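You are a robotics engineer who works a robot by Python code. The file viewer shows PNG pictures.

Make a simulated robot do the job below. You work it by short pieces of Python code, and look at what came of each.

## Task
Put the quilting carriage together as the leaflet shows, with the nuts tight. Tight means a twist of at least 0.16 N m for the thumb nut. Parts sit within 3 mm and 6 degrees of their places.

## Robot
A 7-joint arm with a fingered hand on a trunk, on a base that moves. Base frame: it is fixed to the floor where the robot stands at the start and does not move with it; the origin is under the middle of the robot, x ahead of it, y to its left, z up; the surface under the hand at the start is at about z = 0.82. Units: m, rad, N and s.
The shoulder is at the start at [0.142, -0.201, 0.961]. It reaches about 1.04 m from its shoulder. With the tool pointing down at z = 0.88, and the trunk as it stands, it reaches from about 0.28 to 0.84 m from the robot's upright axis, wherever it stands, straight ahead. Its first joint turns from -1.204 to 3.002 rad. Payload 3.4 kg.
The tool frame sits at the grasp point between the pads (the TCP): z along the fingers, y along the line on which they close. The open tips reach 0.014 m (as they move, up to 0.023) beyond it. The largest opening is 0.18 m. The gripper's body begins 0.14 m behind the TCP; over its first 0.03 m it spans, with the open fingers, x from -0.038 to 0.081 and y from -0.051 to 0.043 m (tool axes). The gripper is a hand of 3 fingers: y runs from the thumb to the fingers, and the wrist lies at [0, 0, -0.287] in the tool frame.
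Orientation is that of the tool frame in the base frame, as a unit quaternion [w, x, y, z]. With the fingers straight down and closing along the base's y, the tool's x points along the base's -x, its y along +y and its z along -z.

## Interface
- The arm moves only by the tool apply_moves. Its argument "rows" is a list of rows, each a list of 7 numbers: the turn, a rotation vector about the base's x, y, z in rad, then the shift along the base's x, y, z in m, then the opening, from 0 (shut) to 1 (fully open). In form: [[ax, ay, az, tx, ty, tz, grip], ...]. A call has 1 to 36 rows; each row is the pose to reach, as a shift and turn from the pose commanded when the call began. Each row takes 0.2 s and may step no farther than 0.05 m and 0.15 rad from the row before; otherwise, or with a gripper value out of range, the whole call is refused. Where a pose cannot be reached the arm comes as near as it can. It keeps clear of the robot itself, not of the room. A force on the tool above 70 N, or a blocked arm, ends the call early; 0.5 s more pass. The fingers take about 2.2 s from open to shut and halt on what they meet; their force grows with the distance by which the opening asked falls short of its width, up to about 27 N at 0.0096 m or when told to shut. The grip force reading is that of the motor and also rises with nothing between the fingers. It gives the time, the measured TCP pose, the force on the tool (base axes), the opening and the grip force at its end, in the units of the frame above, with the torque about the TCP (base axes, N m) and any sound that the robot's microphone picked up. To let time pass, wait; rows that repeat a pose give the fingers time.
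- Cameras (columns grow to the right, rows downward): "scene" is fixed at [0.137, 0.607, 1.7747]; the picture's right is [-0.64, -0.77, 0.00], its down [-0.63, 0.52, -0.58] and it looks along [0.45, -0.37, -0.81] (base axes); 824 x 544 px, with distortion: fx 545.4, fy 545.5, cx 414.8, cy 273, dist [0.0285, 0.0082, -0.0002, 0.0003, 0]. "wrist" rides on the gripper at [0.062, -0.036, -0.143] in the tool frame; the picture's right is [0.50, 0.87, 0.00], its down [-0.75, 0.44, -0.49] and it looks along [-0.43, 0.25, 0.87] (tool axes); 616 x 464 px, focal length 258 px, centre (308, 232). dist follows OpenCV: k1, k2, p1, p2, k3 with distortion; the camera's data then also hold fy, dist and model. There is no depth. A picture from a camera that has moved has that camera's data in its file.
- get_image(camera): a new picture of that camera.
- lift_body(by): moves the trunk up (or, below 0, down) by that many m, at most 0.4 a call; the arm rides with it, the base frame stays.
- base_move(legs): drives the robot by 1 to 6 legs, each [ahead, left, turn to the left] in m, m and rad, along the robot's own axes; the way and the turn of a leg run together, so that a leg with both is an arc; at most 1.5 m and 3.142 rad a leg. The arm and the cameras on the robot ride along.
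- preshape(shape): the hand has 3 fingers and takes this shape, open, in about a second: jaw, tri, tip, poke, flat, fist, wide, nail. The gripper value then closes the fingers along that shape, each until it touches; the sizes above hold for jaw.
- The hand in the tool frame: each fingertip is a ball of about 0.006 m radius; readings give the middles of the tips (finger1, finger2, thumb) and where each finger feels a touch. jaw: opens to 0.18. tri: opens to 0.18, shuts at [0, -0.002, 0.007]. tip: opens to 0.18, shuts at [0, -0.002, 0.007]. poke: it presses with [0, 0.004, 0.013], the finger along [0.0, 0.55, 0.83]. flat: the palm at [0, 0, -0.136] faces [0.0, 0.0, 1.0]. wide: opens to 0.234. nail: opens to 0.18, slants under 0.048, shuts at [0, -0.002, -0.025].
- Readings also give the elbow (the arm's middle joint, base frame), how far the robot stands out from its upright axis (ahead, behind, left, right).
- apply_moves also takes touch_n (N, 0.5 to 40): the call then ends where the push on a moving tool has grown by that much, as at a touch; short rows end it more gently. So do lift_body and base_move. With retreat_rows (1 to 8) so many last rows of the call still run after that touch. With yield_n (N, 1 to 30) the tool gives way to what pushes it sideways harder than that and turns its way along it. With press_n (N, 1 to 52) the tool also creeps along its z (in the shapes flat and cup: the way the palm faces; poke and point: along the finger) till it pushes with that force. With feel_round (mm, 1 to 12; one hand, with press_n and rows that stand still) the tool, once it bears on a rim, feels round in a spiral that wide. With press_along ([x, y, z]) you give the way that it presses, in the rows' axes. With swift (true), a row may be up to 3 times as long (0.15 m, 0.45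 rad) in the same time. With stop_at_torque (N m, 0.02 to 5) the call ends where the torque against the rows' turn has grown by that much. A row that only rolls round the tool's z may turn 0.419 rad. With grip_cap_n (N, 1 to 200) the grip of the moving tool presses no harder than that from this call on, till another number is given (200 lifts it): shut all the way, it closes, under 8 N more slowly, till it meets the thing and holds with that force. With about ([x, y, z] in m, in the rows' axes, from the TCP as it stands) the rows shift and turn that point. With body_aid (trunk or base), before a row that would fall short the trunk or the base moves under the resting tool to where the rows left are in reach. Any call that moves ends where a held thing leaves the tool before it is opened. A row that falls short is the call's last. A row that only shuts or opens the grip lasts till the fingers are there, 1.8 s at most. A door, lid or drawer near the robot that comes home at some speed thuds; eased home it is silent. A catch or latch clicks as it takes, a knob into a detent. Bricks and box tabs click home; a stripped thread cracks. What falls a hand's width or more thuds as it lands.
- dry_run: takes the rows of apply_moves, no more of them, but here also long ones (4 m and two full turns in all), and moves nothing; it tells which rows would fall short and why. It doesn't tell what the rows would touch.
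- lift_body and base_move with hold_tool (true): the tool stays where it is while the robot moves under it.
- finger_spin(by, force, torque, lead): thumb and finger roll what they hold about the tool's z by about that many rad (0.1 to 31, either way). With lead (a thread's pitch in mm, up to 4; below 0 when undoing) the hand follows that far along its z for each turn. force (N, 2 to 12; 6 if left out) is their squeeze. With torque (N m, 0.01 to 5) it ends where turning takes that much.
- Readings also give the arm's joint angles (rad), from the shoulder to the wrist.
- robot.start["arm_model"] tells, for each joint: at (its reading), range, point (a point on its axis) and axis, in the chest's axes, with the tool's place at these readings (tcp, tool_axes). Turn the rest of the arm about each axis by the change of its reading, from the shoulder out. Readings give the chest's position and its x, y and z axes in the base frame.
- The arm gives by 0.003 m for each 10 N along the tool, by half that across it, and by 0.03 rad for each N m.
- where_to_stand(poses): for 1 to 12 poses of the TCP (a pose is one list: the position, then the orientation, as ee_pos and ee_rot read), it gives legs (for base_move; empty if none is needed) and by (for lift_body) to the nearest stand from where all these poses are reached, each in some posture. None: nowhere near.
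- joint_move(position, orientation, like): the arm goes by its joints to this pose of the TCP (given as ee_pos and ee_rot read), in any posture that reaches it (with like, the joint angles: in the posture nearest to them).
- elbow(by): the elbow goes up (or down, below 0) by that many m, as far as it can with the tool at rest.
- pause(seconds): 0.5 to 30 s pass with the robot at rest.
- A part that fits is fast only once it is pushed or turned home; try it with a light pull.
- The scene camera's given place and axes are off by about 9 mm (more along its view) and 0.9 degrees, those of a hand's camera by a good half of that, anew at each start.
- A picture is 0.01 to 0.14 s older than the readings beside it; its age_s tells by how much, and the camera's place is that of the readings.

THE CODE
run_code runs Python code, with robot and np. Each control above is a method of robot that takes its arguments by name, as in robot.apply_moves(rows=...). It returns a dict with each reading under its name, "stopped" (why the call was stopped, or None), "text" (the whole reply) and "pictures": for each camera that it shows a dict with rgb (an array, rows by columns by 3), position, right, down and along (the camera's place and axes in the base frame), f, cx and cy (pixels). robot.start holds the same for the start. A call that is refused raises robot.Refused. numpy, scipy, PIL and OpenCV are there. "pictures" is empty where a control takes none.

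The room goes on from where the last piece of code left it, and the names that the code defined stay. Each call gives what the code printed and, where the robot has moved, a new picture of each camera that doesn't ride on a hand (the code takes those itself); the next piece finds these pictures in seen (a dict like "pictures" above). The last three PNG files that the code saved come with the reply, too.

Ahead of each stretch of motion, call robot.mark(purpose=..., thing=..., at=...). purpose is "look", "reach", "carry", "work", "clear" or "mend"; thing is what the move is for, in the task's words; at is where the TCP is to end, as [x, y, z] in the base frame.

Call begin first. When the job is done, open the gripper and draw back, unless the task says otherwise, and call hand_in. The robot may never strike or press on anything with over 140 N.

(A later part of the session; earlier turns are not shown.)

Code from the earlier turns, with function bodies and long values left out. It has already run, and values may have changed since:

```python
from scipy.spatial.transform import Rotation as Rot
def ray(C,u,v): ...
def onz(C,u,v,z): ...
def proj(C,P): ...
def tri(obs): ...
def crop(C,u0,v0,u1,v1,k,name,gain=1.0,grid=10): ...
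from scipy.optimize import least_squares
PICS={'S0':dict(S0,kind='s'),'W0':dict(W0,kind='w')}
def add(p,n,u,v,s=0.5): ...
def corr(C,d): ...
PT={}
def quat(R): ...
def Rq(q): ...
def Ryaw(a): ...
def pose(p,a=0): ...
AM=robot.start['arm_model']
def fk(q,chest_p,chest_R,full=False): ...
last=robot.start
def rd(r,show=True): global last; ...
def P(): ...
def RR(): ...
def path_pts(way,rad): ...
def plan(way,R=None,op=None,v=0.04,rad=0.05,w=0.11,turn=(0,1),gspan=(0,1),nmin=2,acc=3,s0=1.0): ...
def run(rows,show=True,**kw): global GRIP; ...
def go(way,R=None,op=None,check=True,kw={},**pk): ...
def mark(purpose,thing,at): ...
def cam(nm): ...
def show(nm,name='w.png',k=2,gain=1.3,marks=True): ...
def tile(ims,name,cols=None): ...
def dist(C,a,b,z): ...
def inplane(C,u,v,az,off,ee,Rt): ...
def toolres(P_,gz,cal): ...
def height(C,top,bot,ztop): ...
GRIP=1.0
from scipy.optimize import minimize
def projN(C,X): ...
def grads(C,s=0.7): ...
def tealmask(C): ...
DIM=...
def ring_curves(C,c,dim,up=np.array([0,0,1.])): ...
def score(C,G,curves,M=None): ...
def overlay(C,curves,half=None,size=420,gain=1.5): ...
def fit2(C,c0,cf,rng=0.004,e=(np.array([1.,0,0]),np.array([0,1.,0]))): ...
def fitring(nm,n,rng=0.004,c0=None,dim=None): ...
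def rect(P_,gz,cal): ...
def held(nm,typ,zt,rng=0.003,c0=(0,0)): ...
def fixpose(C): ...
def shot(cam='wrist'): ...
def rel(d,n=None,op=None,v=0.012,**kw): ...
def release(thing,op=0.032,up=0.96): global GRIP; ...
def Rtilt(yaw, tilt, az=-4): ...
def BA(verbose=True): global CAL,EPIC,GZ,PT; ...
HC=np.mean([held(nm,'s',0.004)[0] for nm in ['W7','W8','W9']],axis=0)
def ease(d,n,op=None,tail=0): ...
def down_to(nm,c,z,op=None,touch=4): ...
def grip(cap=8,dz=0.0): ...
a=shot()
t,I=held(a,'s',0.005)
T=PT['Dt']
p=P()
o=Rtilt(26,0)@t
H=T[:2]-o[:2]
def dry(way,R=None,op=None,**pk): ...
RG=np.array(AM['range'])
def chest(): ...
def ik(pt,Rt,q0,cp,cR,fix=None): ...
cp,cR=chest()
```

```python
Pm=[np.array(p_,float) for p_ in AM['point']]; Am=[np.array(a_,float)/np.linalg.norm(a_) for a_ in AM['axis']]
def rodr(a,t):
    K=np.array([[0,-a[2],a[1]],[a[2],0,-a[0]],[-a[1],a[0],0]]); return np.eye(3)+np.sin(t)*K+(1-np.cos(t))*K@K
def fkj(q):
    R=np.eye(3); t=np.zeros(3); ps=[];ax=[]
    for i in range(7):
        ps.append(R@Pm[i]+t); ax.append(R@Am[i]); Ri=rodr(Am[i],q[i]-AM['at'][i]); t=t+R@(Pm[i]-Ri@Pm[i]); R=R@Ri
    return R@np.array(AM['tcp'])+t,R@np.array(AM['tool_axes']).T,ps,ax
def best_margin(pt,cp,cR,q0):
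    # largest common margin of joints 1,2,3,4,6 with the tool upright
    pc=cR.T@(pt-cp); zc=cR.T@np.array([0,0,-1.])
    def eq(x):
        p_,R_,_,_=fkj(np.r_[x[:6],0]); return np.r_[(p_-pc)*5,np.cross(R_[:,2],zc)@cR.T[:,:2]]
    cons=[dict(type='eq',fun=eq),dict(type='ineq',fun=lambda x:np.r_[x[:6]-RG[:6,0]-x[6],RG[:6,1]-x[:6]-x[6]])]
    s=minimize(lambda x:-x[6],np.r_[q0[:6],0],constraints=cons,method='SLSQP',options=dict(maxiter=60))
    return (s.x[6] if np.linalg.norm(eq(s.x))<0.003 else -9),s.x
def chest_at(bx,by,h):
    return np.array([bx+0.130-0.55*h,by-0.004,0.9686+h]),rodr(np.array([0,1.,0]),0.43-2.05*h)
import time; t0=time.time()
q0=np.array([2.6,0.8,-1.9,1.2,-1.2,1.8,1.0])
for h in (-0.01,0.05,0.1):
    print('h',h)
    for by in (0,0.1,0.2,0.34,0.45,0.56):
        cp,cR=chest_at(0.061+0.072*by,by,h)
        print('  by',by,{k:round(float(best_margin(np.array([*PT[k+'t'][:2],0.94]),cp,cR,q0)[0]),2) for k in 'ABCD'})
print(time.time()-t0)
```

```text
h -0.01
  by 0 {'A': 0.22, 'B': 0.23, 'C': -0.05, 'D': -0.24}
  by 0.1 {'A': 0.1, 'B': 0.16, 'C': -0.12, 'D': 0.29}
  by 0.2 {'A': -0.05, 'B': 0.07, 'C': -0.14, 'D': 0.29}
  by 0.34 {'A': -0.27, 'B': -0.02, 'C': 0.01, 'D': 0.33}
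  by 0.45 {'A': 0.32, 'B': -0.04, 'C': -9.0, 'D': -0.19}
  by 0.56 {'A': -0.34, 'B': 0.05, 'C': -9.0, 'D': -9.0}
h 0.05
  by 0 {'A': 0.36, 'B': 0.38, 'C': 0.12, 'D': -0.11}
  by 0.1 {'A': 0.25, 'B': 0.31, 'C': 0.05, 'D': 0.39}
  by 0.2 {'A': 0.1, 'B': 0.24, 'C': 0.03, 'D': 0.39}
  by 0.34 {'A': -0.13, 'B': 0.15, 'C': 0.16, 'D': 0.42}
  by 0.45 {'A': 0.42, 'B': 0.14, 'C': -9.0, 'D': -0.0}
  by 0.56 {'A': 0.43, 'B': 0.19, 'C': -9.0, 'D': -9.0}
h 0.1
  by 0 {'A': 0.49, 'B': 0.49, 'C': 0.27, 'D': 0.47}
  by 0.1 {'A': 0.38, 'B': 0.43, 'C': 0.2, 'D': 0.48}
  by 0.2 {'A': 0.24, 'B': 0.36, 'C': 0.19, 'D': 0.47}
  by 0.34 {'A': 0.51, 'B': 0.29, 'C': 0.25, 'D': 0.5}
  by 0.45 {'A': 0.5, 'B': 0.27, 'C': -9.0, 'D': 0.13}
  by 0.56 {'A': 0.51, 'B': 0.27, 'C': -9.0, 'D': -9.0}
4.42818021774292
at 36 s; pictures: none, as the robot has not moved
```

```python
RG0=RG.copy(); RG[0,0]=0.8; RG[1,1]=1.75
for h in (0.05,0.1,0.15,0.2):
    print('h',h)
    for by in (0.1,0.2,0.34,0.45,0.56):
        cp,cR=chest_at(0.061+0.072*by,by,h)
        o={k:best_margin(np.array([*PT[k+'t'][:2],0.94]),cp,cR,q0) for k in 'ABCD'}
        print('  by',by,{k:round(float(v[0]),2) for k,v in o.items()},o['D'][1][:6].round(2))
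for h in (0.1,0.15):
    for by in (0.2,0.34,0.56):
        cp,cR=chest_at(0.061+0.072*by,by,h)
        print(h,by,{k:round(float(best_margin(np.array([*PT[k][:2],0.87]),cp,cR,q0)[0]),2) for k in ['w1','w2','w3','w4','k1','k2','n1','n4','b1b','b1a','b2b']})
```

```text
h 0.05
  by 0.1 {'A': 0.25, 'B': 0.31, 'C': 0.05, 'D': -0.03} [ 1.51  1.78 -0.68  1.83 -1.34  2.04]
  by 0.2 {'A': 0.1, 'B': 0.24, 'C': 0.03, 'D': -0.06} [ 1.61  1.81 -0.8   1.58 -1.49  2.07]
  by 0.34 {'A': -0.13, 'B': 0.15, 'C': 0.16, 'D': -0.02} [ 1.29  1.77 -0.52  1.1  -1.68  2.03]
  by 0.45 {'A': 0.0, 'B': 0.14, 'C': -9.0, 'D': -0.0} [ 2.97  1.4  -1.91  0.45 -2.19  2.01]
  by 0.56 {'A': 0.01, 'B': 0.19, 'C': -9.0, 'D': -9.0} [15.3   1.28 -8.5  -5.93  1.5  -1.82]
h 0.1
  by 0.1 {'A': 0.38, 'B': 0.43, 'C': 0.2, 'D': 0.03} [ 1.75  1.72 -1.1   1.84 -1.44  1.98]
  by 0.2 {'A': 0.24, 'B': 0.36, 'C': 0.19, 'D': -0.01} [ 1.87  1.76 -1.2   1.59 -1.57  2.01]
  by 0.34 {'A': 0.02, 'B': 0.29, 'C': 0.25, 'D': 0.04} [ 1.5   1.71 -0.86  1.12 -1.72  1.97]
  by 0.45 {'A': 0.07, 'B': 0.27, 'C': -9.0, 'D': 0.13} [ 2.84  1.42 -2.2   0.47 -1.89  1.88]
  by 0.56 {'A': 0.08, 'B': 0.27, 'C': -9.0, 'D': -9.0} [  2.12   1.09   7.21   0.45 -10.7    1.87]
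h 0.15
  by 0.1 {'A': 0.48, 'B': 0.49, 'C': 0.32, 'D': 0.06} [ 2.02  1.69 -1.58  1.83 -1.52  1.89]
  by 0.2 {'A': 0.36, 'B': 0.44, 'C': 0.31, 'D': 0.02} [ 2.03  1.73 -1.56  1.59 -1.62  1.92]
  by 0.34 {'A': 0.18, 'B': 0.38, 'C': 0.33, 'D': 0.08} [ 2.03  1.67 -1.53  1.12 -1.77  1.9 ]
  by 0.45 {'A': 0.14, 'B': 0.36, 'C': -9.0, 'D': 0.27} [ 2.55  1.41 -2.3   0.46 -1.63  1.74]
  by 0.56 {'A': 0.16, 'B': 0.32, 'C': -9.0, 'D': -9.0} [ 1.99  1.14  1.1   0.22 -4.54  1.73]
h 0.2
  by 0.1 {'A': 0.54, 'B': 0.55, 'C': 0.43, 'D': 0.09} [ 1.75  1.66 -1.57  1.8  -1.54  1.73]
  by 0.2 {'A': 0.46, 'B': 0.51, 'C': 0.42, 'D': 0.05} [ 1.76  1.7  -1.57  1.55 -1.59  1.74]
  by 0.34 {'A': 0.25, 'B': 0.47, 'C': 0.14, 'D': 0.12} [ 1.76  1.63 -1.55  1.08 -1.67  1.74]
  by 0.45 {'A': 0.18, 'B': 0.45, 'C': -9.0, 'D': 0.36} [ 2.12  1.37 -2.21  0.39 -1.42  1.62]
  by 0.56 {'A': 0.22, 'B': -0.28, 'C': -9.0, 'D': -9.0} [ 1.74  1.14  1.29  0.37 -4.66  1.64]
0.1 0.2 {'w1': 0.36, 'w2': 0.57, 'w3': -23.46, 'w4': 0.61, 'k1': 0.36, 'k2': 0.51, 'n1': 0.51, 'n4': 0.27, 'b1b': 0.54, 'b1a': -9.0, 'b2b': 0.37}
0.1 0.34 {'w1': 0.24, 'w2': 0.29, 'w3': -1.61, 'w4': 0.56, 'k1': 0.28, 'k2': 0.49, 'n1': 0.51, 'n4': 0.62, 'b1b': 0.55, 'b1a': 0.48, 'b2b': 0.68}
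0.1 0.56 {'w1': 0.05, 'w2': 0.16, 'w3': 0.23, 'w4': 0.42, 'k1': 0.01, 'k2': 0.42, 'n1': 0.46, 'n4': 0.57, 'b1b': 0.5, 'b1a': 0.52, 'b2b': 0.38}
0.15 0.2 {'w1': 0.41, 'w2': 0.61, 'w3': -9.0, 'w4': 0.64, 'k1': 0.42, 'k2': 0.55, 'n1': 0.54, 'n4': 0.25, 'b1b': 0.51, 'b1a': -9.0, 'b2b': 0.37}
0.15 0.34 {'w1': 0.29, 'w2': 0.34, 'w3': -2.08, 'w4': 0.6, 'k1': 0.32, 'k2': 0.54, 'n1': 0.55, 'n4': 0.61, 'b1b': 0.58, 'b1a': 0.41, 'b2b': 0.69}
0.15 0.56 {'w1': 0.09, 'w2': 0.21, 'w3': -9.61, 'w4': 0.51, 'k1': 0.06, 'k2': 0.32, 'n1': 0.51, 'n4': 0.61, 'b1b': 0.55, 'b1a': 0.56, 'b2b': 0.43}
at 36 s; pictures: none, as the robot has not moved
```

```python
mark('carry','silver spacer',[*T[:2],0.852]); p=P()
go([p+[-0.002,0,0.03],[0.78,0.07,0.868]],Rtilt(26,0),rad=0.025,v=0.03)
assert last['opening']>0.01
rd(robot.lift_body(by=0.15)); print(last['chest position'],last['chest axes'],last['trunk travel left (down, up)'])
way=[[0.66,-0.03,0.99],[H[0]+0.03,H[1]+0.05,0.955],[H[0],H[1],0.94]]
print(dry(way,Rtilt(26,0),rad=0.09,acc=4))
```

```text
t 37.6 p [0.7781, 0.0687, 0.8676] yaw 26.1 z [-0.003  0.003 -1.   ] F [-0.2, -0.2, 0.0] T [0.02, 0.01, 0.0] open 0.0157 gf 8.2 stop None
   tips [[0.0127, 0.0079, 0.007], [-0.0129, 0.0086, 0.0066], [-0.0002, -0.0108, 0.008]] q [2.594, 0.798, -1.979, 1.339, -1.192, 1.689, 1.593]
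   > touch: [[0.0088, 0.0057, 0.0065], [-0.0107, 0.0064, 0.0064], [0.0, -0.0072, 0.0072]]
   > joints allow a turn about the tool's z of: [1.396, -4.538]
t 40.3 p [0.7786, 0.0702, 1.0155] yaw 26.1 z [-0.001  0.006 -1.   ] F [-0.4, 0.6, -0.1] T [-0.01, -0.02, -0.02] open 0.0159 gf 8.1 stop None
   tips [[0.0115, 0.0083, 0.0067], [-0.0129, 0.0086, 0.0066], [-0.0002, -0.0108, 0.008]] q [2.04, 0.653, -1.604, 0.991, -1.45, 1.829, 1.463]
   > touch: [[0.0089, 0.0057, 0.0069], [-0.0103, 0.0061, 0.0075], [0.0003, -0.0073, 0.0068]]
[0.1389, 0.3319, 1.115] [[0.9864, -0.0018, -0.1643], [0.0026, 1.0, 0.0046], [0.1643, -0.0049, 0.9864]] [-0.22, 0.322]
(18, 'every row is in reach')
at 40 s; pictures: scene
```

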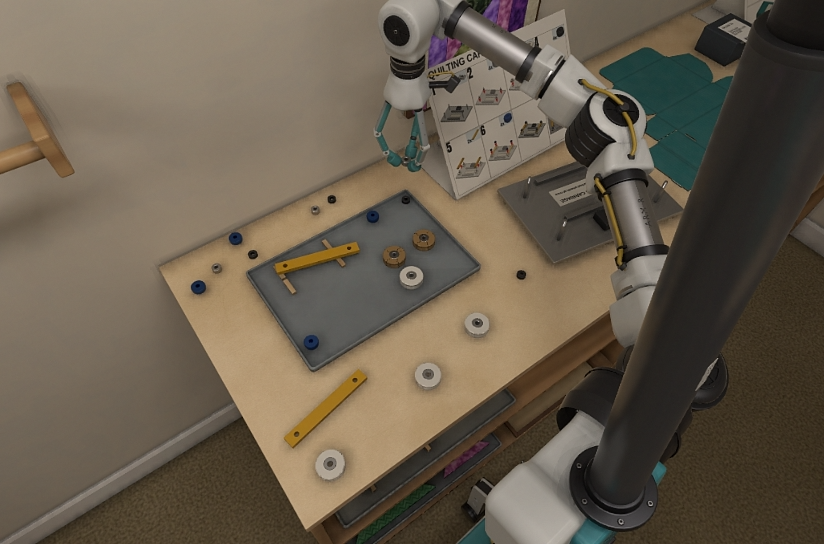

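```python
go(way,Rtilt(26,0),rad=0.09,acc=4)
a=shot(); t,I=held(a,'s',0.005,c0=t[:2]); print(a,PICS[a]['ee'],proj(cam(a),PT['Dt']),proj(cam(a),PT['Db'])); crop(PICS[a],264,150,344,240,10,'a.png',1.5,5)
def stud_curves(C,c,z0,z1,r=0.004):
    # c: xy of the axis at the top; sides from z0 to z1, base arc, top arc
    top=np.array([c[0],c[1],GZ['stud']]); v=C['position']-top; e1=np.array([v[0],v[1],0]); e1/=np.linalg.norm(e1); e2=np.array([-e1[1],e1[0],0])
    zs=np.linspace(z0,z1,14); ax=np.c_[np.full(14,c[0]),np.full(14,c[1]),zs]
    return [ax+e2*r,ax-e2*r],e1,e2
def fitstud(nm,k,zbase=None,top=True):
    C=cam(nm); zb=GZ['plate'] if zbase is None else zbase; zt=GZ['stud']
    def cf(c):
        cs,e1,e2=stud_curves(C,c,zb+0.004,zt-(0.004 if top else 0.025))
        tt=np.linspace(-1.3,1.3,14)
        if zbase is None: cs.append(np.array([c[0],c[1],zb])+0.004*(np.outer(np.cos(tt),e1)+np.outer(np.sin(tt),e2)))
        if top:
            tt=np.linspace(0,2*np.pi,20); cs.append(np.array([c[0],c[1],zt])+0.0031*(np.outer(np.cos(tt),e1)+np.outer(np.sin(tt),e2)))
        return cs
    c=fit2(C,PT[k+'t'],cf,0.003); print(nm,'stud',k,c,'vs map',np.round((c-PT[k+'t'])[:2]*1000,1))
    return c,overlay(C,cf(c),size=700)
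st,I2=fitstud(a,'D'); tile([I,I2],'b.png')
```

```text
t 45.2 p [0.4431, -0.4072, 0.9417] yaw 26.0 z [-0.001 -0.002 -1.   ] F [0.4, 0.4, 0.1] T [0.01, -0.01, 0.03] open 0.0147 gf 7.9 stop None
   tips [[0.0115, 0.0083, 0.0067], [-0.0129, 0.0086, 0.0066], [-0.0002, -0.0108, 0.008]] q [2.002, 1.684, -1.407, 1.173, -1.785, 1.946, 0.557]
   > touch: [[0.0085, 0.0063, 0.0067], [-0.01, 0.0064, 0.0069], [0.0001, -0.0064, 0.0076]]
   > joints allow a turn about the tool's z of: [2.443, -3.491]
W17 held top centre, tool [-2.21  4.07  5.  ] px [307.  223.1]
W17 [ 0.4445 -0.4082  0.9415] [306.969  201.9971] [306.7976 177.8287]
W17 stud D [ 0.4466 -0.4054  0.9013] vs map [ 2.7 -0.7]
at 45 s; pictures: scene, a.png, b.png
```

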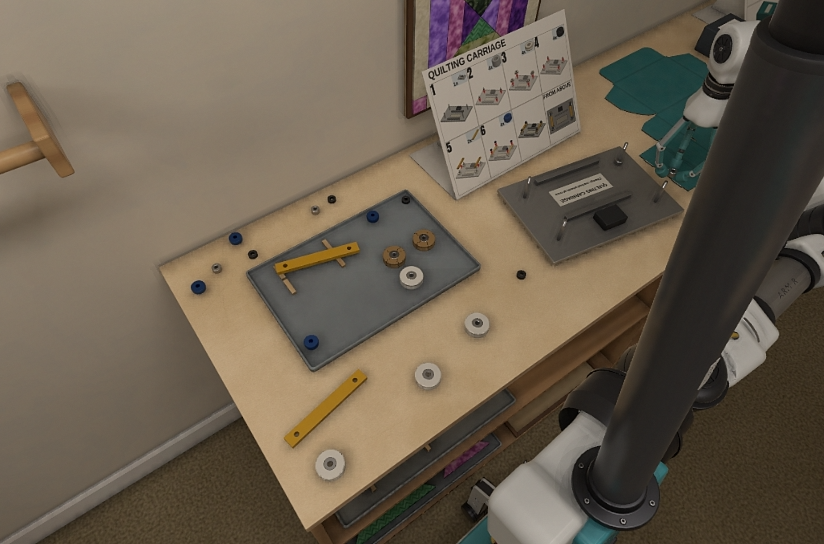

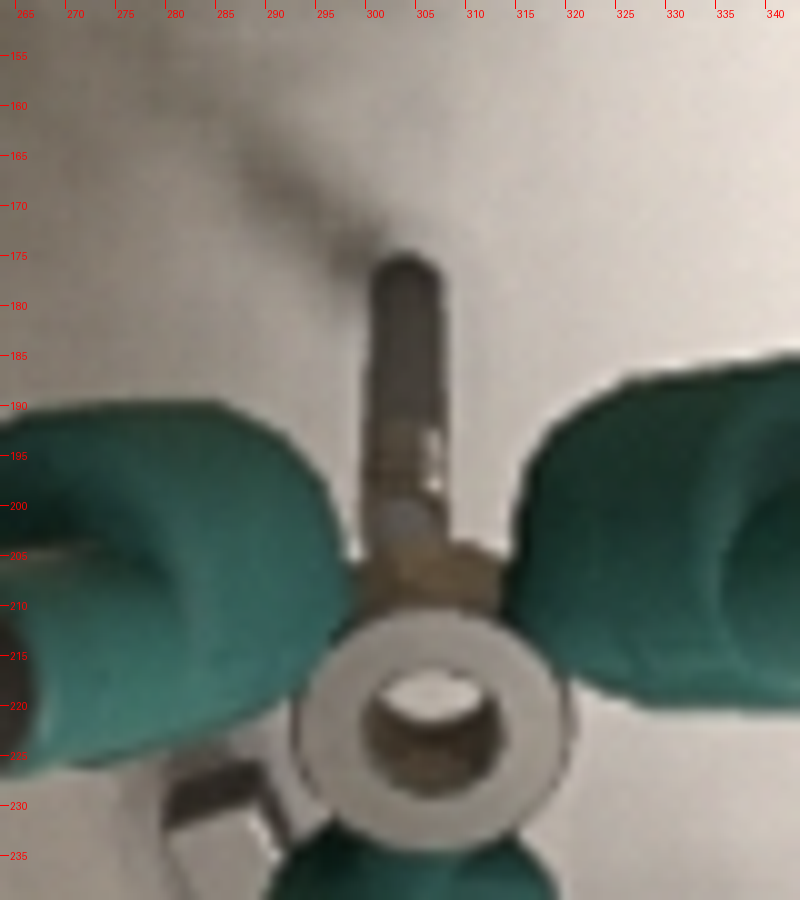

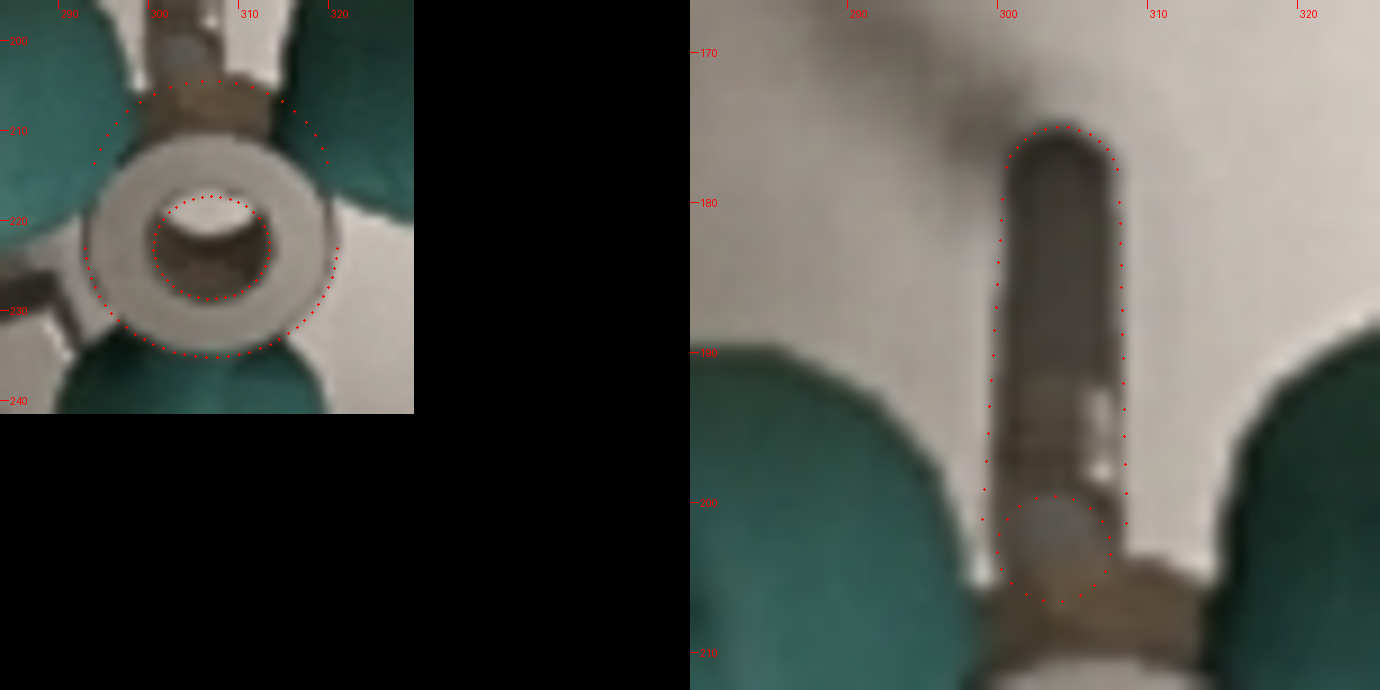

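```python
DIM['s']=(0.010,0.0048,0.010); DIM['k']=(0.010,0.0048,0.007)
def offset(nm,typ,zt,k,c0=(0,0),top=True,zbase=None,name='b.png'):
    t,I=held(nm,typ,zt,c0=c0); st,I2=fitstud(nm,k,zbase,top); tile([I,I2],name)
    C=PICS[nm]; ring=C['ee']+C['R']@(t+[0,0,DIM[typ][2]]); d=st-ring; print('offset mm',np.round(d*1000,2)); return t,d
t,d=offset(a,'s',0.0055,'D',t[:2])
run(ease([d[0],d[1],d[2]+0.005],3))
a=shot(); t,d=offset(a,'s',0.0055,'D',t[:2],top=False)
```

```text
W17 held top centre, tool [-2.44  4.07  5.5 ] px [306.9 223. ]
W17 stud D [ 0.4466 -0.4054  0.9013] vs map [ 2.7 -0.7]
offset mm [  1.71  -1.86 -24.71]
t 46.2 p [0.4465, -0.4096, 0.9226] yaw 25.9 z [-0.005 -0.003 -1.   ] F [-0.3, -0.4, -0.1] T [-0.01, 0.02, -0.01] open 0.0147 gf 8.3 stop None
   tips [[0.0115, 0.0083, 0.0067], [-0.0129, 0.0086, 0.0066], [-0.0002, -0.0108, 0.008]] q [1.97, 1.691, -1.44, 1.169, -1.756, 1.89, 0.56]
   > touch: [[0.0094, 0.0054, 0.0067], [-0.0096, 0.0057, 0.0075], [0.0, -0.007, 0.0068]]
   > joints allow a turn about the tool's z of: [2.443, -3.491]
W18 held top centre, tool [-2.29  4.04  5.5 ] px [306.9 222.8]
W18 stud D [ 0.4457 -0.4052  0.9013] vs map [ 1.9 -0.4]
offset mm [-1.6   0.26 -4.81]
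at 46 s; pictures: scene, b.png
```

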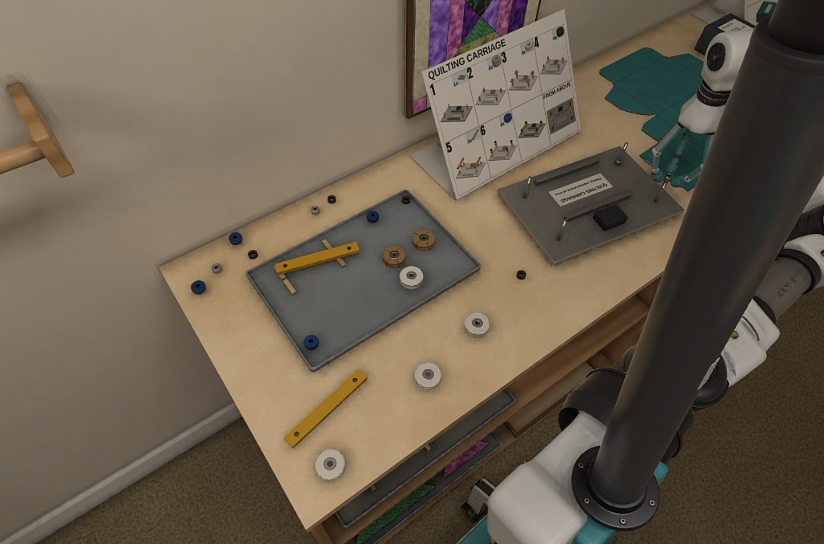

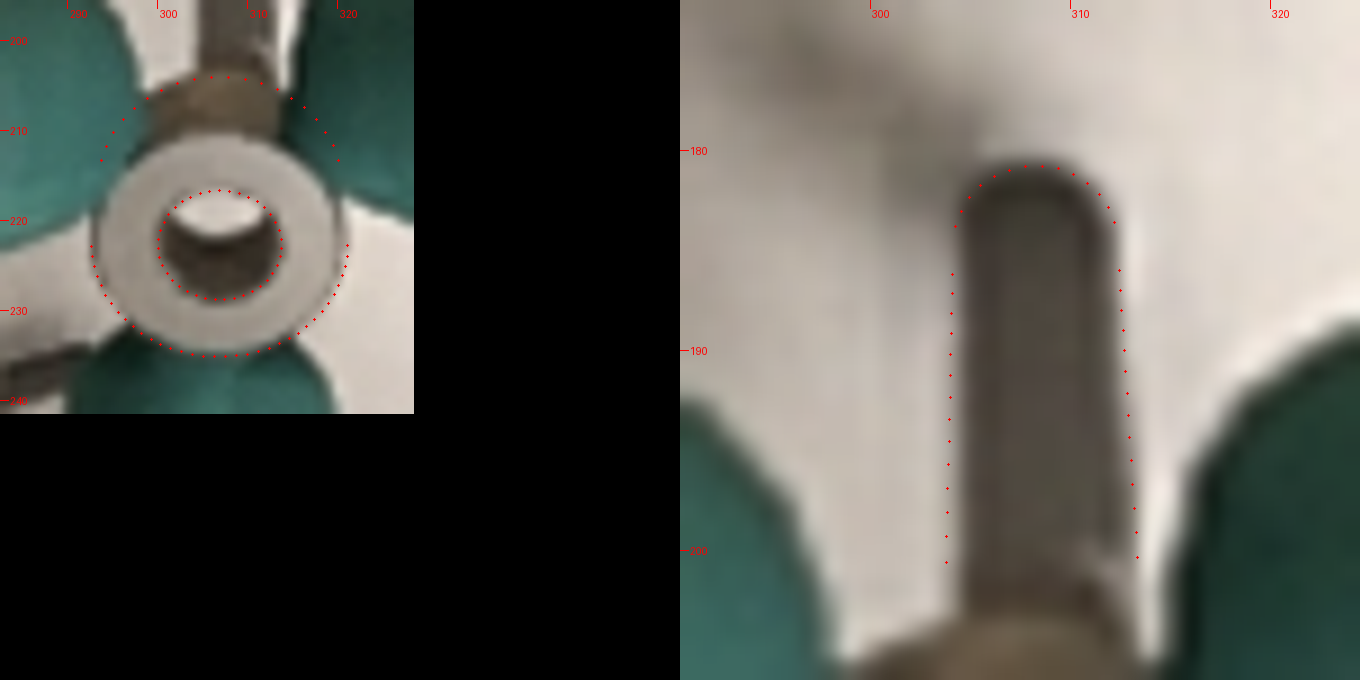

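```python
def thread_on(d,depth,touch=5,gain=0.8):
    dx,dy=float(d[0]*gain),float(d[1]*gain); z=-0.001; rows=[[0,0,0,dx,dy,z,GRIP]]
    while z>-depth+1e-6:
        z=max(-depth,z-(0.003 if z>d[2]-0.006 else 0.005)); rows.append([0,0,0,dx,dy,float(z),GRIP])
    return run(rows,touch_n=touch)
thread_on(d,PICS[a]['ee'][2]-0.8520)
a=shot(); print(a,PICS[a]['ee']); crop(PICS[a],254,170,354,290,6,'a.png',1.5,5)
```

```text
t 50.5 p [0.4444, -0.4089, 0.8533] yaw 26.0 z [-0.003 -0.003 -1.   ] F [-0.7, 1.9, 0.5] T [0.02, 0.01, 0.02] open 0.0148 gf 8.1 stop None
   tips [[0.0115, 0.0083, 0.0067], [-0.0129, 0.0086, 0.0066], [-0.0002, -0.0108, 0.008]] q [1.868, 1.735, -1.559, 1.206, -1.653, 1.693, 0.579]
   > touch: [[0.0088, 0.0049, 0.0076], [-0.0102, 0.0062, 0.0068], [0.0001, -0.0076, 0.0069]]
   > joints allow a turn about the tool's z of: [2.443, -3.491]
W19 [ 0.4439 -0.4093  0.8524]
at 51 s; pictures: scene, a.png
```

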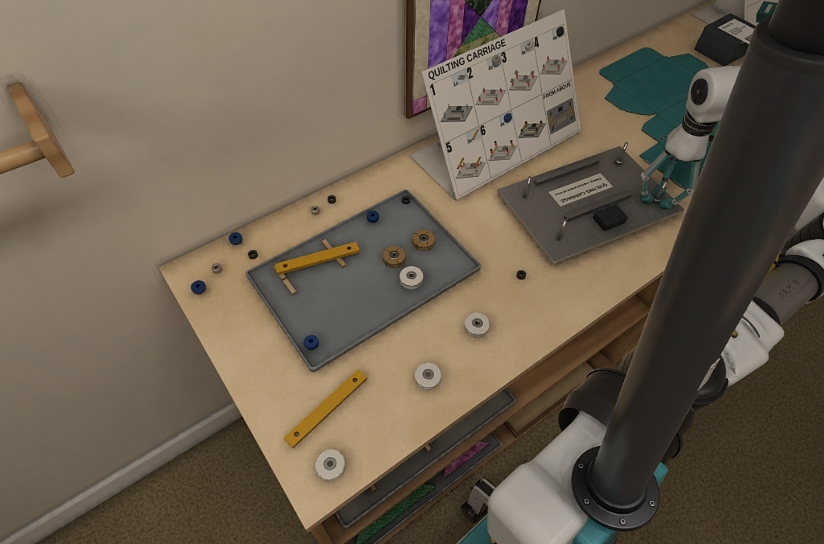

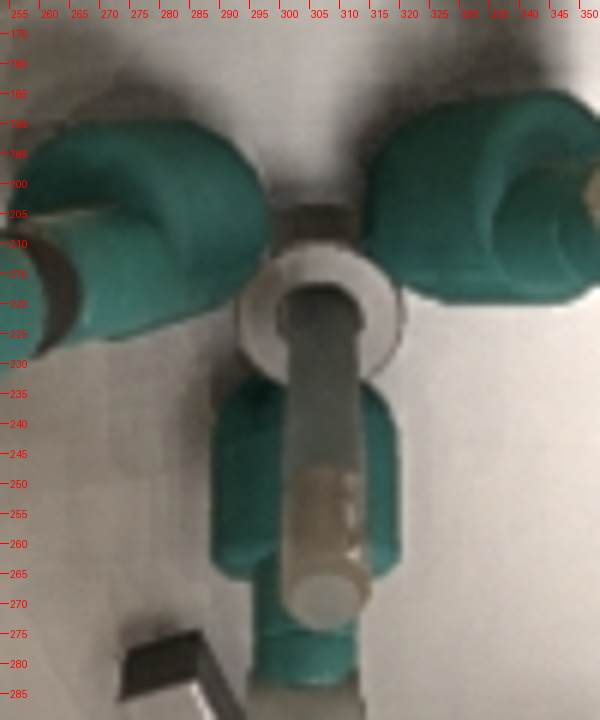

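```python
def leave(thing,op,way,R=None,clear_z=0.925,**pk):
    # open, rise straight until the tips are above the stud, then flow on along way
    global GRIP
    p=P(); mark('clear',thing,way[-1]); g=op/0.18; GRIP=g
    pk.setdefault('rad',0.04)
    rows=[[0,0,0,0,0,0,g]]+plan([[p[0],p[1],clear_z+0.04]]+list(way),R,**pk)
    t=robot.dry_run(rows=rows)['text']
    if not t.startswith('every row'): print('NOT RUN',t); GRIP=0.0; raise RuntimeError
    return run(rows)
print('foot',onz(cam('W3'),520,390,0.03),onz(cam('W3'),560,405,0.03),onz(cam('W0'),520,320,0.03),onz(cam('W13'),517,395,0.03))
leave('silver spacer',0.034,[[0.60,-0.12,1.02],[0.72,0.22,1.04]],Rtilt(26,0),rad=0.05)
a=shot(); show(a); print(a)
```

```text
foot [-0.7418  1.9345  0.03  ] [-1.1035  2.1619  0.03  ] [0.8434 1.8231 0.03  ] [-0.7723  1.9628  0.03  ]
t 59.0 p [0.7125, 0.1957, 1.0366] yaw 25.9 z [ 0.  0. -1.] F [0.0, 0.7, 0.3] T [0.0, -0.02, 0.01] open 0.0354 gf 0.1 stop None
   tips [[0.0208, 0.0108, 0.0072], [-0.0198, 0.0125, 0.0073], [-0.0001, -0.0229, 0.0078]] q [2.066, 0.579, -1.559, 1.271, -1.36, 1.838, 1.836]
   > out of reach, approached as far as the arm can: row 22 (row 22: joint 2 at its end (1 is at the shoulder); short by 0.013 m and 0.0 rad)
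   > joints allow a turn about the tool's z of: [1.047, -4.712]
W20
at 59 s; pictures: scene, w.png
```

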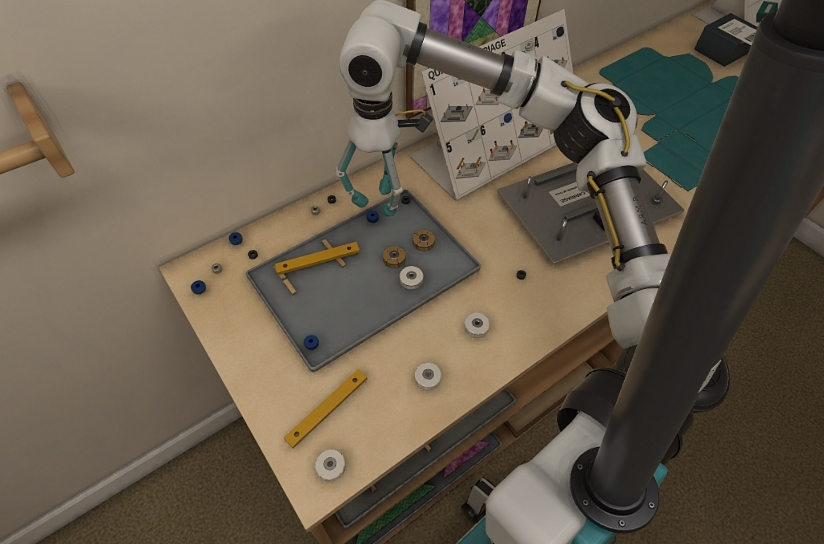

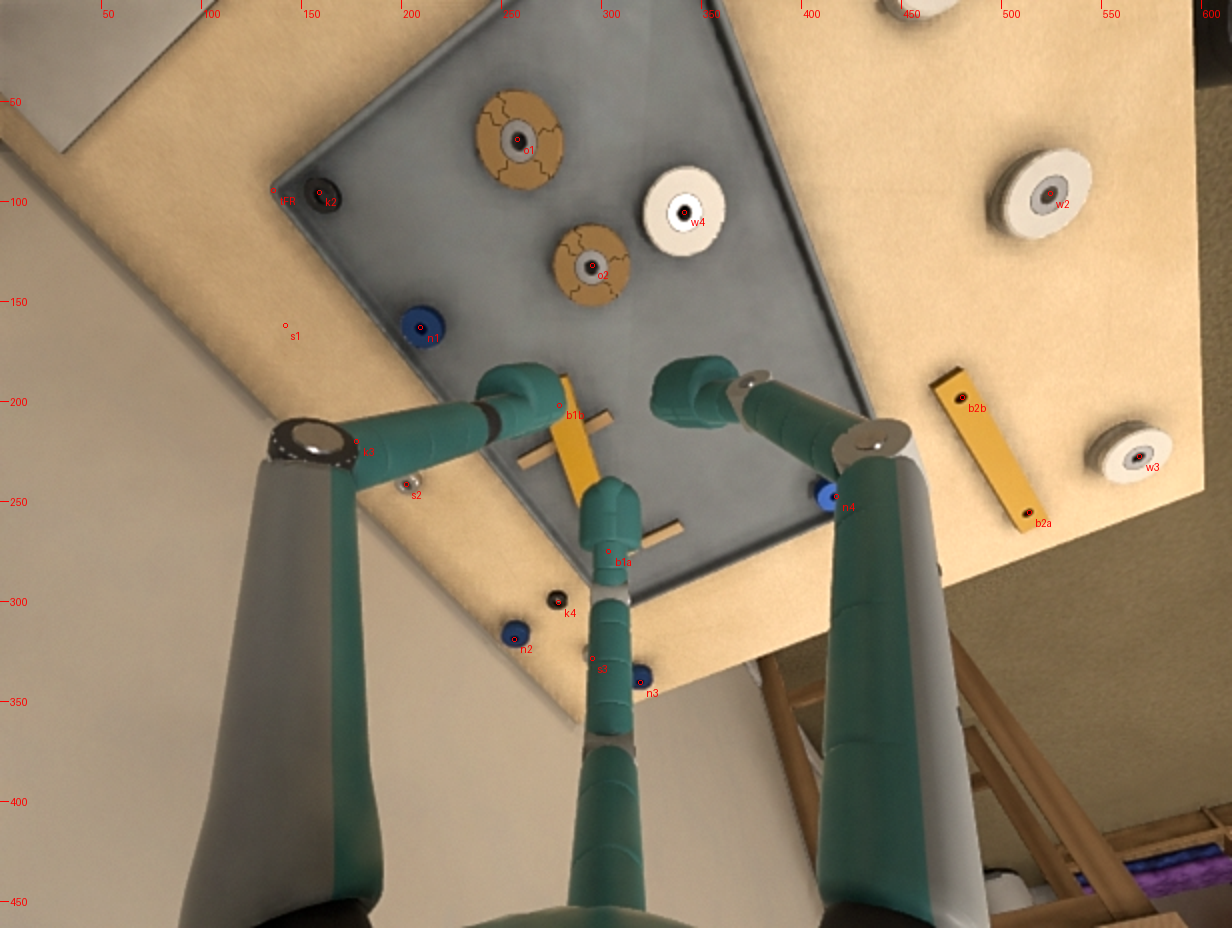

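```python
for n in ['k2','n1','w4','w2','w3','b2a','b2b','k4','n2']:
    c_,uv_,I=fitring(a,n); add(a,n,*uv_,0.4)
s=PT['s3']; mark('reach','silver spacer',[*s[:2],0.835])
rd(robot.base_move(legs=[[0.012,0.2,0]])); print(last['robot x, y, heading'],last['stands out'])
rd(robot.lift_body(by=-0.15)); print(last['chest position'],last['trunk travel left (down, up)'])
print(dry([[s[0]-0.03,s[1]-0.005,0.885],[s[0],s[1],0.87]],Rtilt(26,0)))
print(dry([[s[0]-0.03,s[1]-0.005,0.885],[s[0],s[1],0.87],[s[0],s[1],0.834]],Rtilt(26,0)))
```

```text
W20 k2 [0.8219 0.0393 0.8327] d [1.  1.7] px [159.8  97.4]
W20 n1 [0.8261 0.1333 0.8404] d [0.5 0.7] px [210.  164.1]
W20 w4 [0.642  0.1731 0.8411] d [0.3 0.7] px [342.  106.2]
W20 w2 [0.4531 0.2903 0.8358] d [ 2.1 -0.2] px [522.8  97.4]
W20 w3 [0.4354 0.5232 0.8358] d [ 1.8 -1. ] px [567.9 228. ]
W20 b2a [0.5162 0.539  0.8282] d [1. 0.] px [513.5 256.2]
W20 b2b [0.533  0.4001 0.8282] d [ 0.9 -0.3] px [479.8 198.6]
W20 k4 [0.9112 0.3939 0.827 ] d [ 0.6 -0.7] px [278.1 300.9]
W20 n2 [0.9681 0.4019 0.8353] d [-1.1 -0.5] px [256.9 318.8]
t 61.2 p [0.7246, 0.401, 1.0362] yaw 26.0 z [ 0.001  0.002 -1.   ] F [-0.1, 0.6, -0.9] T [-0.01, -0.02, -0.01] open 0.0354 gf 0.1 stop None
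   tips [[0.0208, 0.0108, 0.0072], [-0.0198, 0.0125, 0.0073], [-0.0001, -0.0229, 0.0078]] q [2.066, 0.579, -1.557, 1.271, -1.361, 1.838, 1.836]
[0.0997, 0.54, -0.001] [0.724, 0.269, 0.252, 0.462]
t 63.8 p [0.7239, 0.3978, 0.8877] yaw 25.9 z [ 0.001 -0.004 -1.   ] F [0.7, -0.5, 0.4] T [0.01, 0.01, -0.01] open 0.0354 gf 0.1 stop None
   tips [[0.0208, 0.0108, 0.0072], [-0.0198, 0.0125, 0.0073], [-0.0001, -0.0229, 0.0078]] q [2.159, 0.654, -1.227, 1.546, -1.45, 2.018, 2.056]
[0.2283, 0.5344, 0.9672] [-0.073, 0.47]
(8, 'every row is in reach')
(9, 'every row is in reach')
at 64 s; pictures: scene
```

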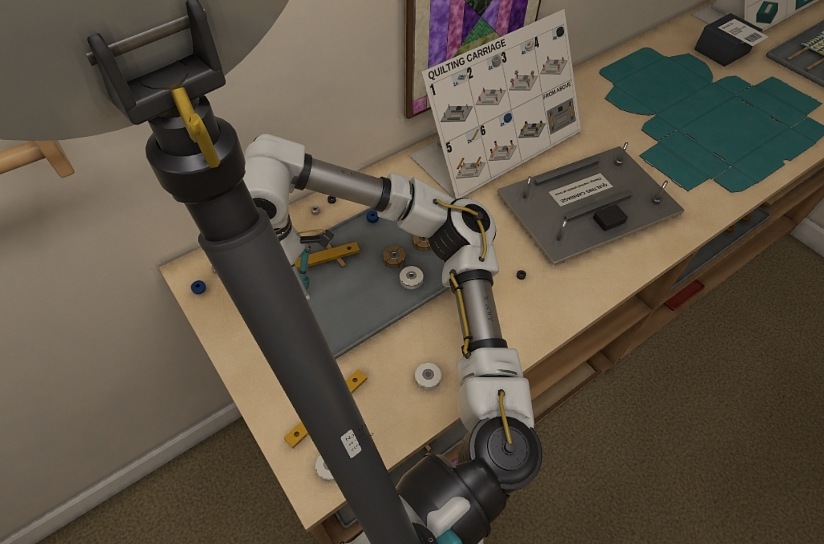

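```python
import time
go([[s[0]-0.03,s[1]-0.005,0.885],[s[0],s[1],0.87]],Rtilt(26,0),acc=4)
a0=shot(); time.sleep(0.8)
a=shot(); show(a); c,uv,I=fitring(a,'s3'); I.save('a.png'); print(PICS[a0]['ee'],PICS[a]['ee'],fitring(a0,'s3')[1])
```

```text
t 66.9 p [0.9266, 0.4756, 0.8685] yaw 26.0 z [ 0.003  0.003 -1.   ] F [-0.6, -0.1, -0.5] T [-0.02, -0.02, 0.03] open 0.0354 gf 0.1 stop None
   tips [[0.0208, 0.0108, 0.0072], [-0.0198, 0.0125, 0.0073], [-0.0001, -0.0229, 0.0078]] q [2.297, 0.122, -1.611, 0.483, -1.433, 1.819, 1.487]
   > joints allow a turn about the tool's z of: [1.571, -4.363]
W22 s3 [0.9257 0.4749 0.8295] d [-1.1  2.1] px [304.6 199. ]
W21 s3 [0.9257 0.4749 0.8295] d [-1.1  2.1] px [304.6 199. ]
[0.9264 0.475  0.8682] [0.9264 0.475  0.8682] [304.5541 198.9646]
at 67 s; pictures: scene, w.png, a.png
```

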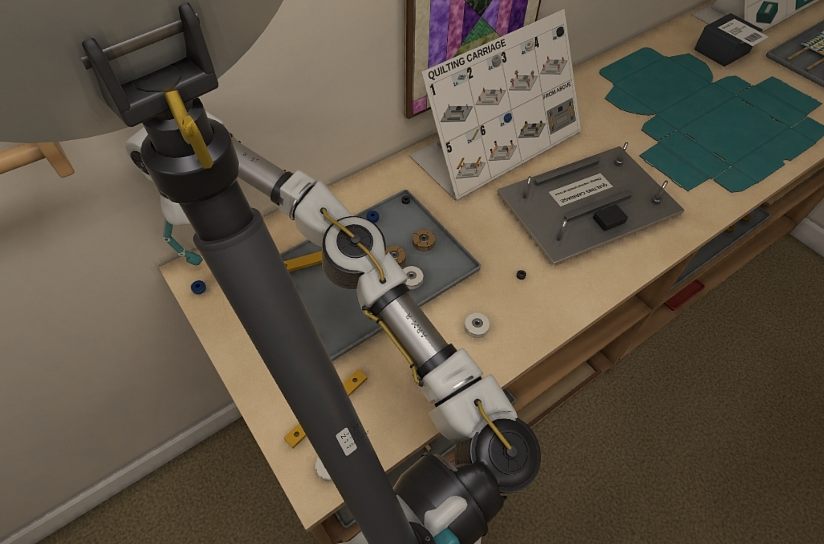

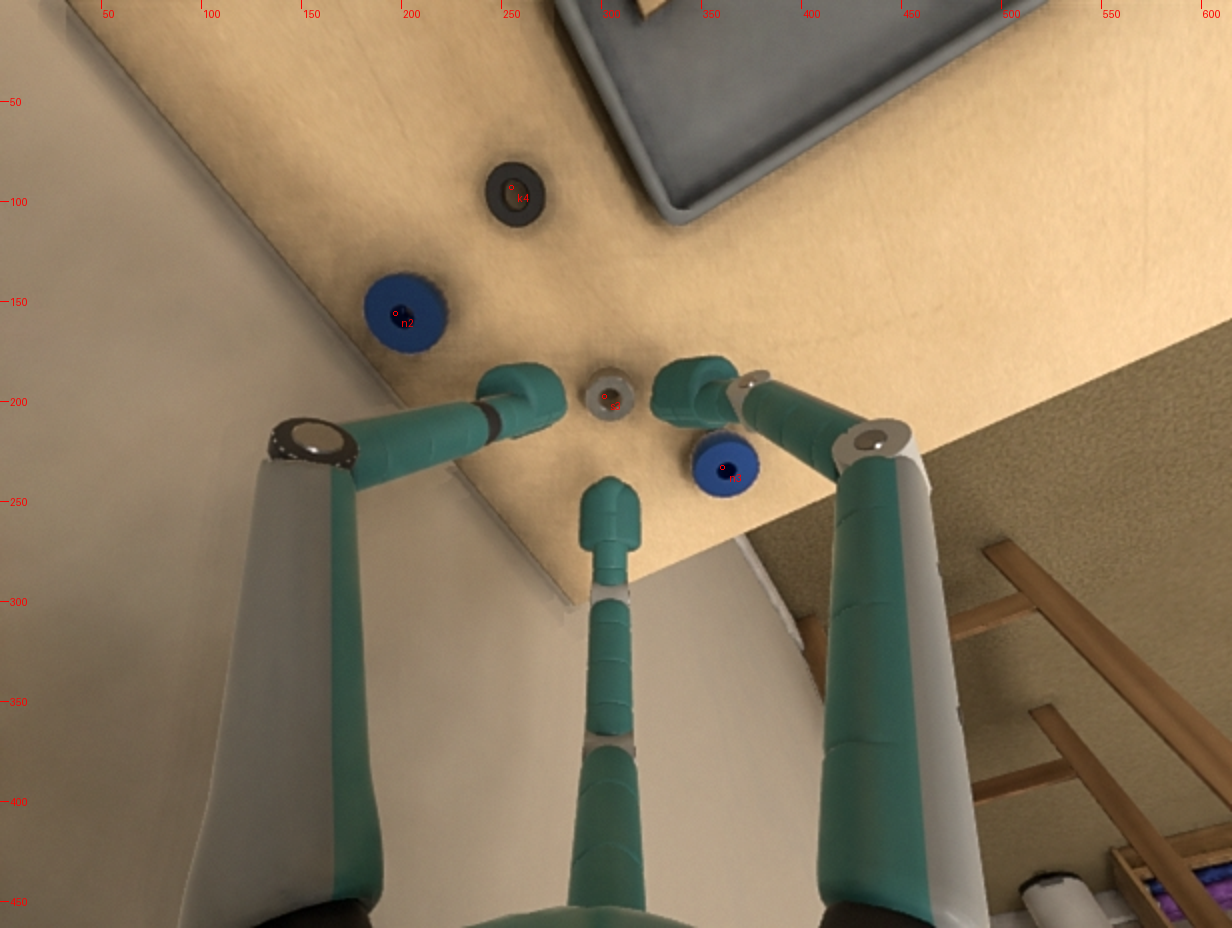

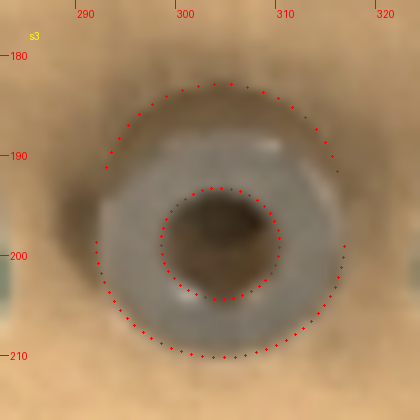

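```python
add(a,'s3',*uv,0.4)
for n in ['k4','n2','n3']:
    c_,uv_,I=fitring(a,n); add(a,n,*uv_,0.4)
down_to(a,c,0.8352,op=0.032)
b=shot(); c2,uv,I=fitring(b,'s3',c0=c); tt=PICS[b]['R'].T@(c2-PICS[b]['ee']); print(PICS[b]['ee'],tt-HC)
def centre_grip(nm,c,cap=8,tol=0.0012):
    C=PICS[nm]; d=(np.array(c)-(C['ee']+C['R']@HC))[:2]
    if np.linalg.norm(d)<tol: return grip(cap)
    return run([[0,0,0,float(d[0]),float(d[1]),0,GRIP],[0,0,0,float(d[0]),float(d[1]),0,0.0]],grip_cap_n=cap)
centre_grip(b,c2)
b=shot(); t,I=held(b,'s',tt[2]); I.save('a.png')
T=PT['Bt']; p=P(); H=T[:2]-(Rtilt(26,0)@t)[:2]
for z in (0.94,0.93):
    way=[p+[-0.003,0,0.035],[0.80,0.30,0.90],[0.68,0.0,z+0.005],[H[0],H[1]+0.04,z+0.005],[H[0],H[1],z]]
    print(dry(way,Rtilt(26,0),rad=0.09,acc=4))
```

```text
W22 k4 [0.9111 0.3971 0.827 ] d [0.5 2.6] px [256.9  97.5]
W22 n2 [0.9681 0.4048 0.8353] d [-1.1  2.4] px [200.7 158. ]
W22 n3 [0.9022 0.5274 0.8353] d [-0.6  2. ] px [362.7 234.8]
down by [-0.0009 -0.0011 -0.033 ]
t 68.6 p [0.9244, 0.4749, 0.834] yaw 26.0 z [ 0.001  0.002 -1.   ] F [-0.6, 0.1, -0.1] T [0.01, -0.03, -0.04] open 0.033 gf 0.0 stop None
   tips [[0.0192, 0.0113, 0.0073], [-0.0184, 0.0111, 0.0073], [-0.0001, -0.0229, 0.0078]] q [2.255, 0.169, -1.611, 0.588, -1.438, 1.77, 1.541]
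   > joints allow a turn about the tool's z of: [1.396, -4.363]
W23 s3 [0.9259 0.4744 0.8295] d [ 0.3 -0.6] px [302.7 219.5]
[0.9248 0.4737 0.8347] [-0.0006 -0.0007  0.0052]
t 69.8 p [0.9258, 0.475, 0.8345] yaw 26.0 z [ 0.001  0.002 -1.   ] F [-0.5, 0.0, 0.3] T [0.04, -0.01, -0.01] open 0.0187 gf 7.7 stop None
   tips [[0.0119, 0.0069, 0.0074], [-0.0118, 0.0063, 0.0069], [0.0003, -0.0145, 0.0059]] q [2.253, 0.166, -1.611, 0.579, -1.438, 1.77, 1.536]
   > mean force: [0.16, 0.09, 0.63]
   > touch: [[0.0084, 0.0046, 0.007], [-0.0077, 0.0045, 0.0071], [-0.0006, -0.0097, 0.0059]]
   > joints allow a turn about the tool's z of: [1.396, -4.363]
W24 held top centre, tool [-0.79  0.66  5.18] px [303.8 219.2]
(22, 'would fall short: row 18, 19 (row 18: joint 1, 6 at its end (1 is at the shoulder); short by 0.041 m and 0.0 rad; another posture of the arm reaches the last pose; with body_aid the robot looks for a place from which the rows are in reach)')
(22, 'every row is in reach')
at 70 s; pictures: scene, a.png
```

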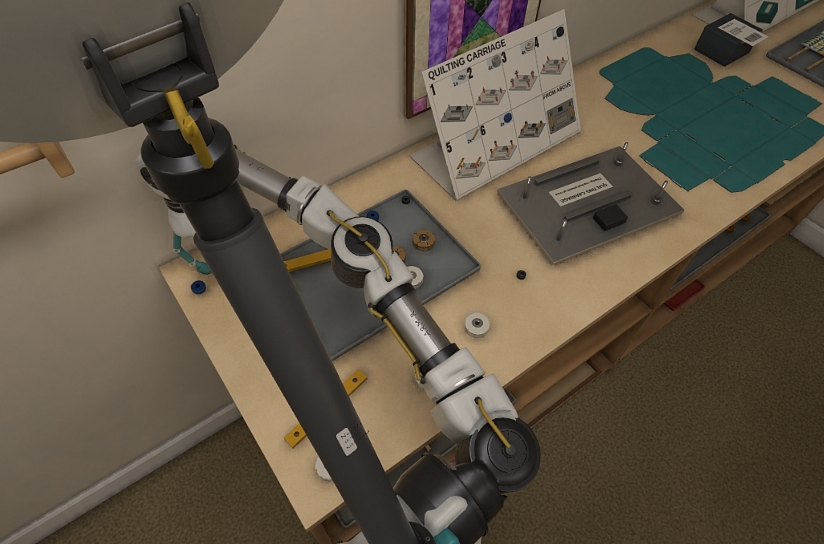

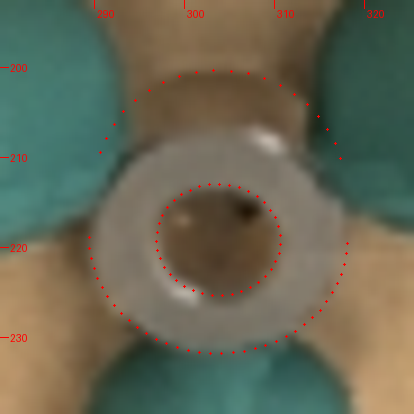

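```python
mark('carry','silver spacer',[*T[:2],0.852])
way=[p+[-0.003,0,0.035],[0.85,0.27,0.885],[0.715,-0.03,0.925],[H[0]+0.015,H[1]+0.04,0.935],[H[0],H[1],0.934]]
go(way,Rtilt(26,0),rad=0.09,acc=4,v=0.036)
a=shot(); t,d=offset(a,'s',0.005,'B',t[:2],top=False); print(last['elbow'])
```

```text
t 75.9 p [0.6471, -0.1811, 0.936] yaw 26.0 z [-0.001 -0.002 -1.   ] F [0.3, 0.5, -0.7] T [0.01, 0.01, -0.05] open 0.0182 gf 7.6 stop None
   tips [[0.0119, 0.0069, 0.0074], [-0.0124, 0.0054, 0.0068], [0.0003, -0.0145, 0.0059]] q [2.836, 1.187, -1.984, 0.651, -1.71, 2.021, 0.48]
   > touch: [[0.0095, 0.0032, 0.0072], [-0.0081, 0.0038, 0.0069], [0.0004, -0.0104, 0.0076]]
   > joints allow a turn about the tool's z of: [2.443, -3.316]
W25 held top centre, tool [-1.35  0.47  5.  ] px [303.2 219.9]
W25 stud B [ 0.6478 -0.1791  0.9011] vs map [ 0.8 -0.2]
offset mm [ -0.99   1.09 -18.47]
[0.3643, -0.009, 1.0771]
at 76 s; pictures: scene, b.png
```

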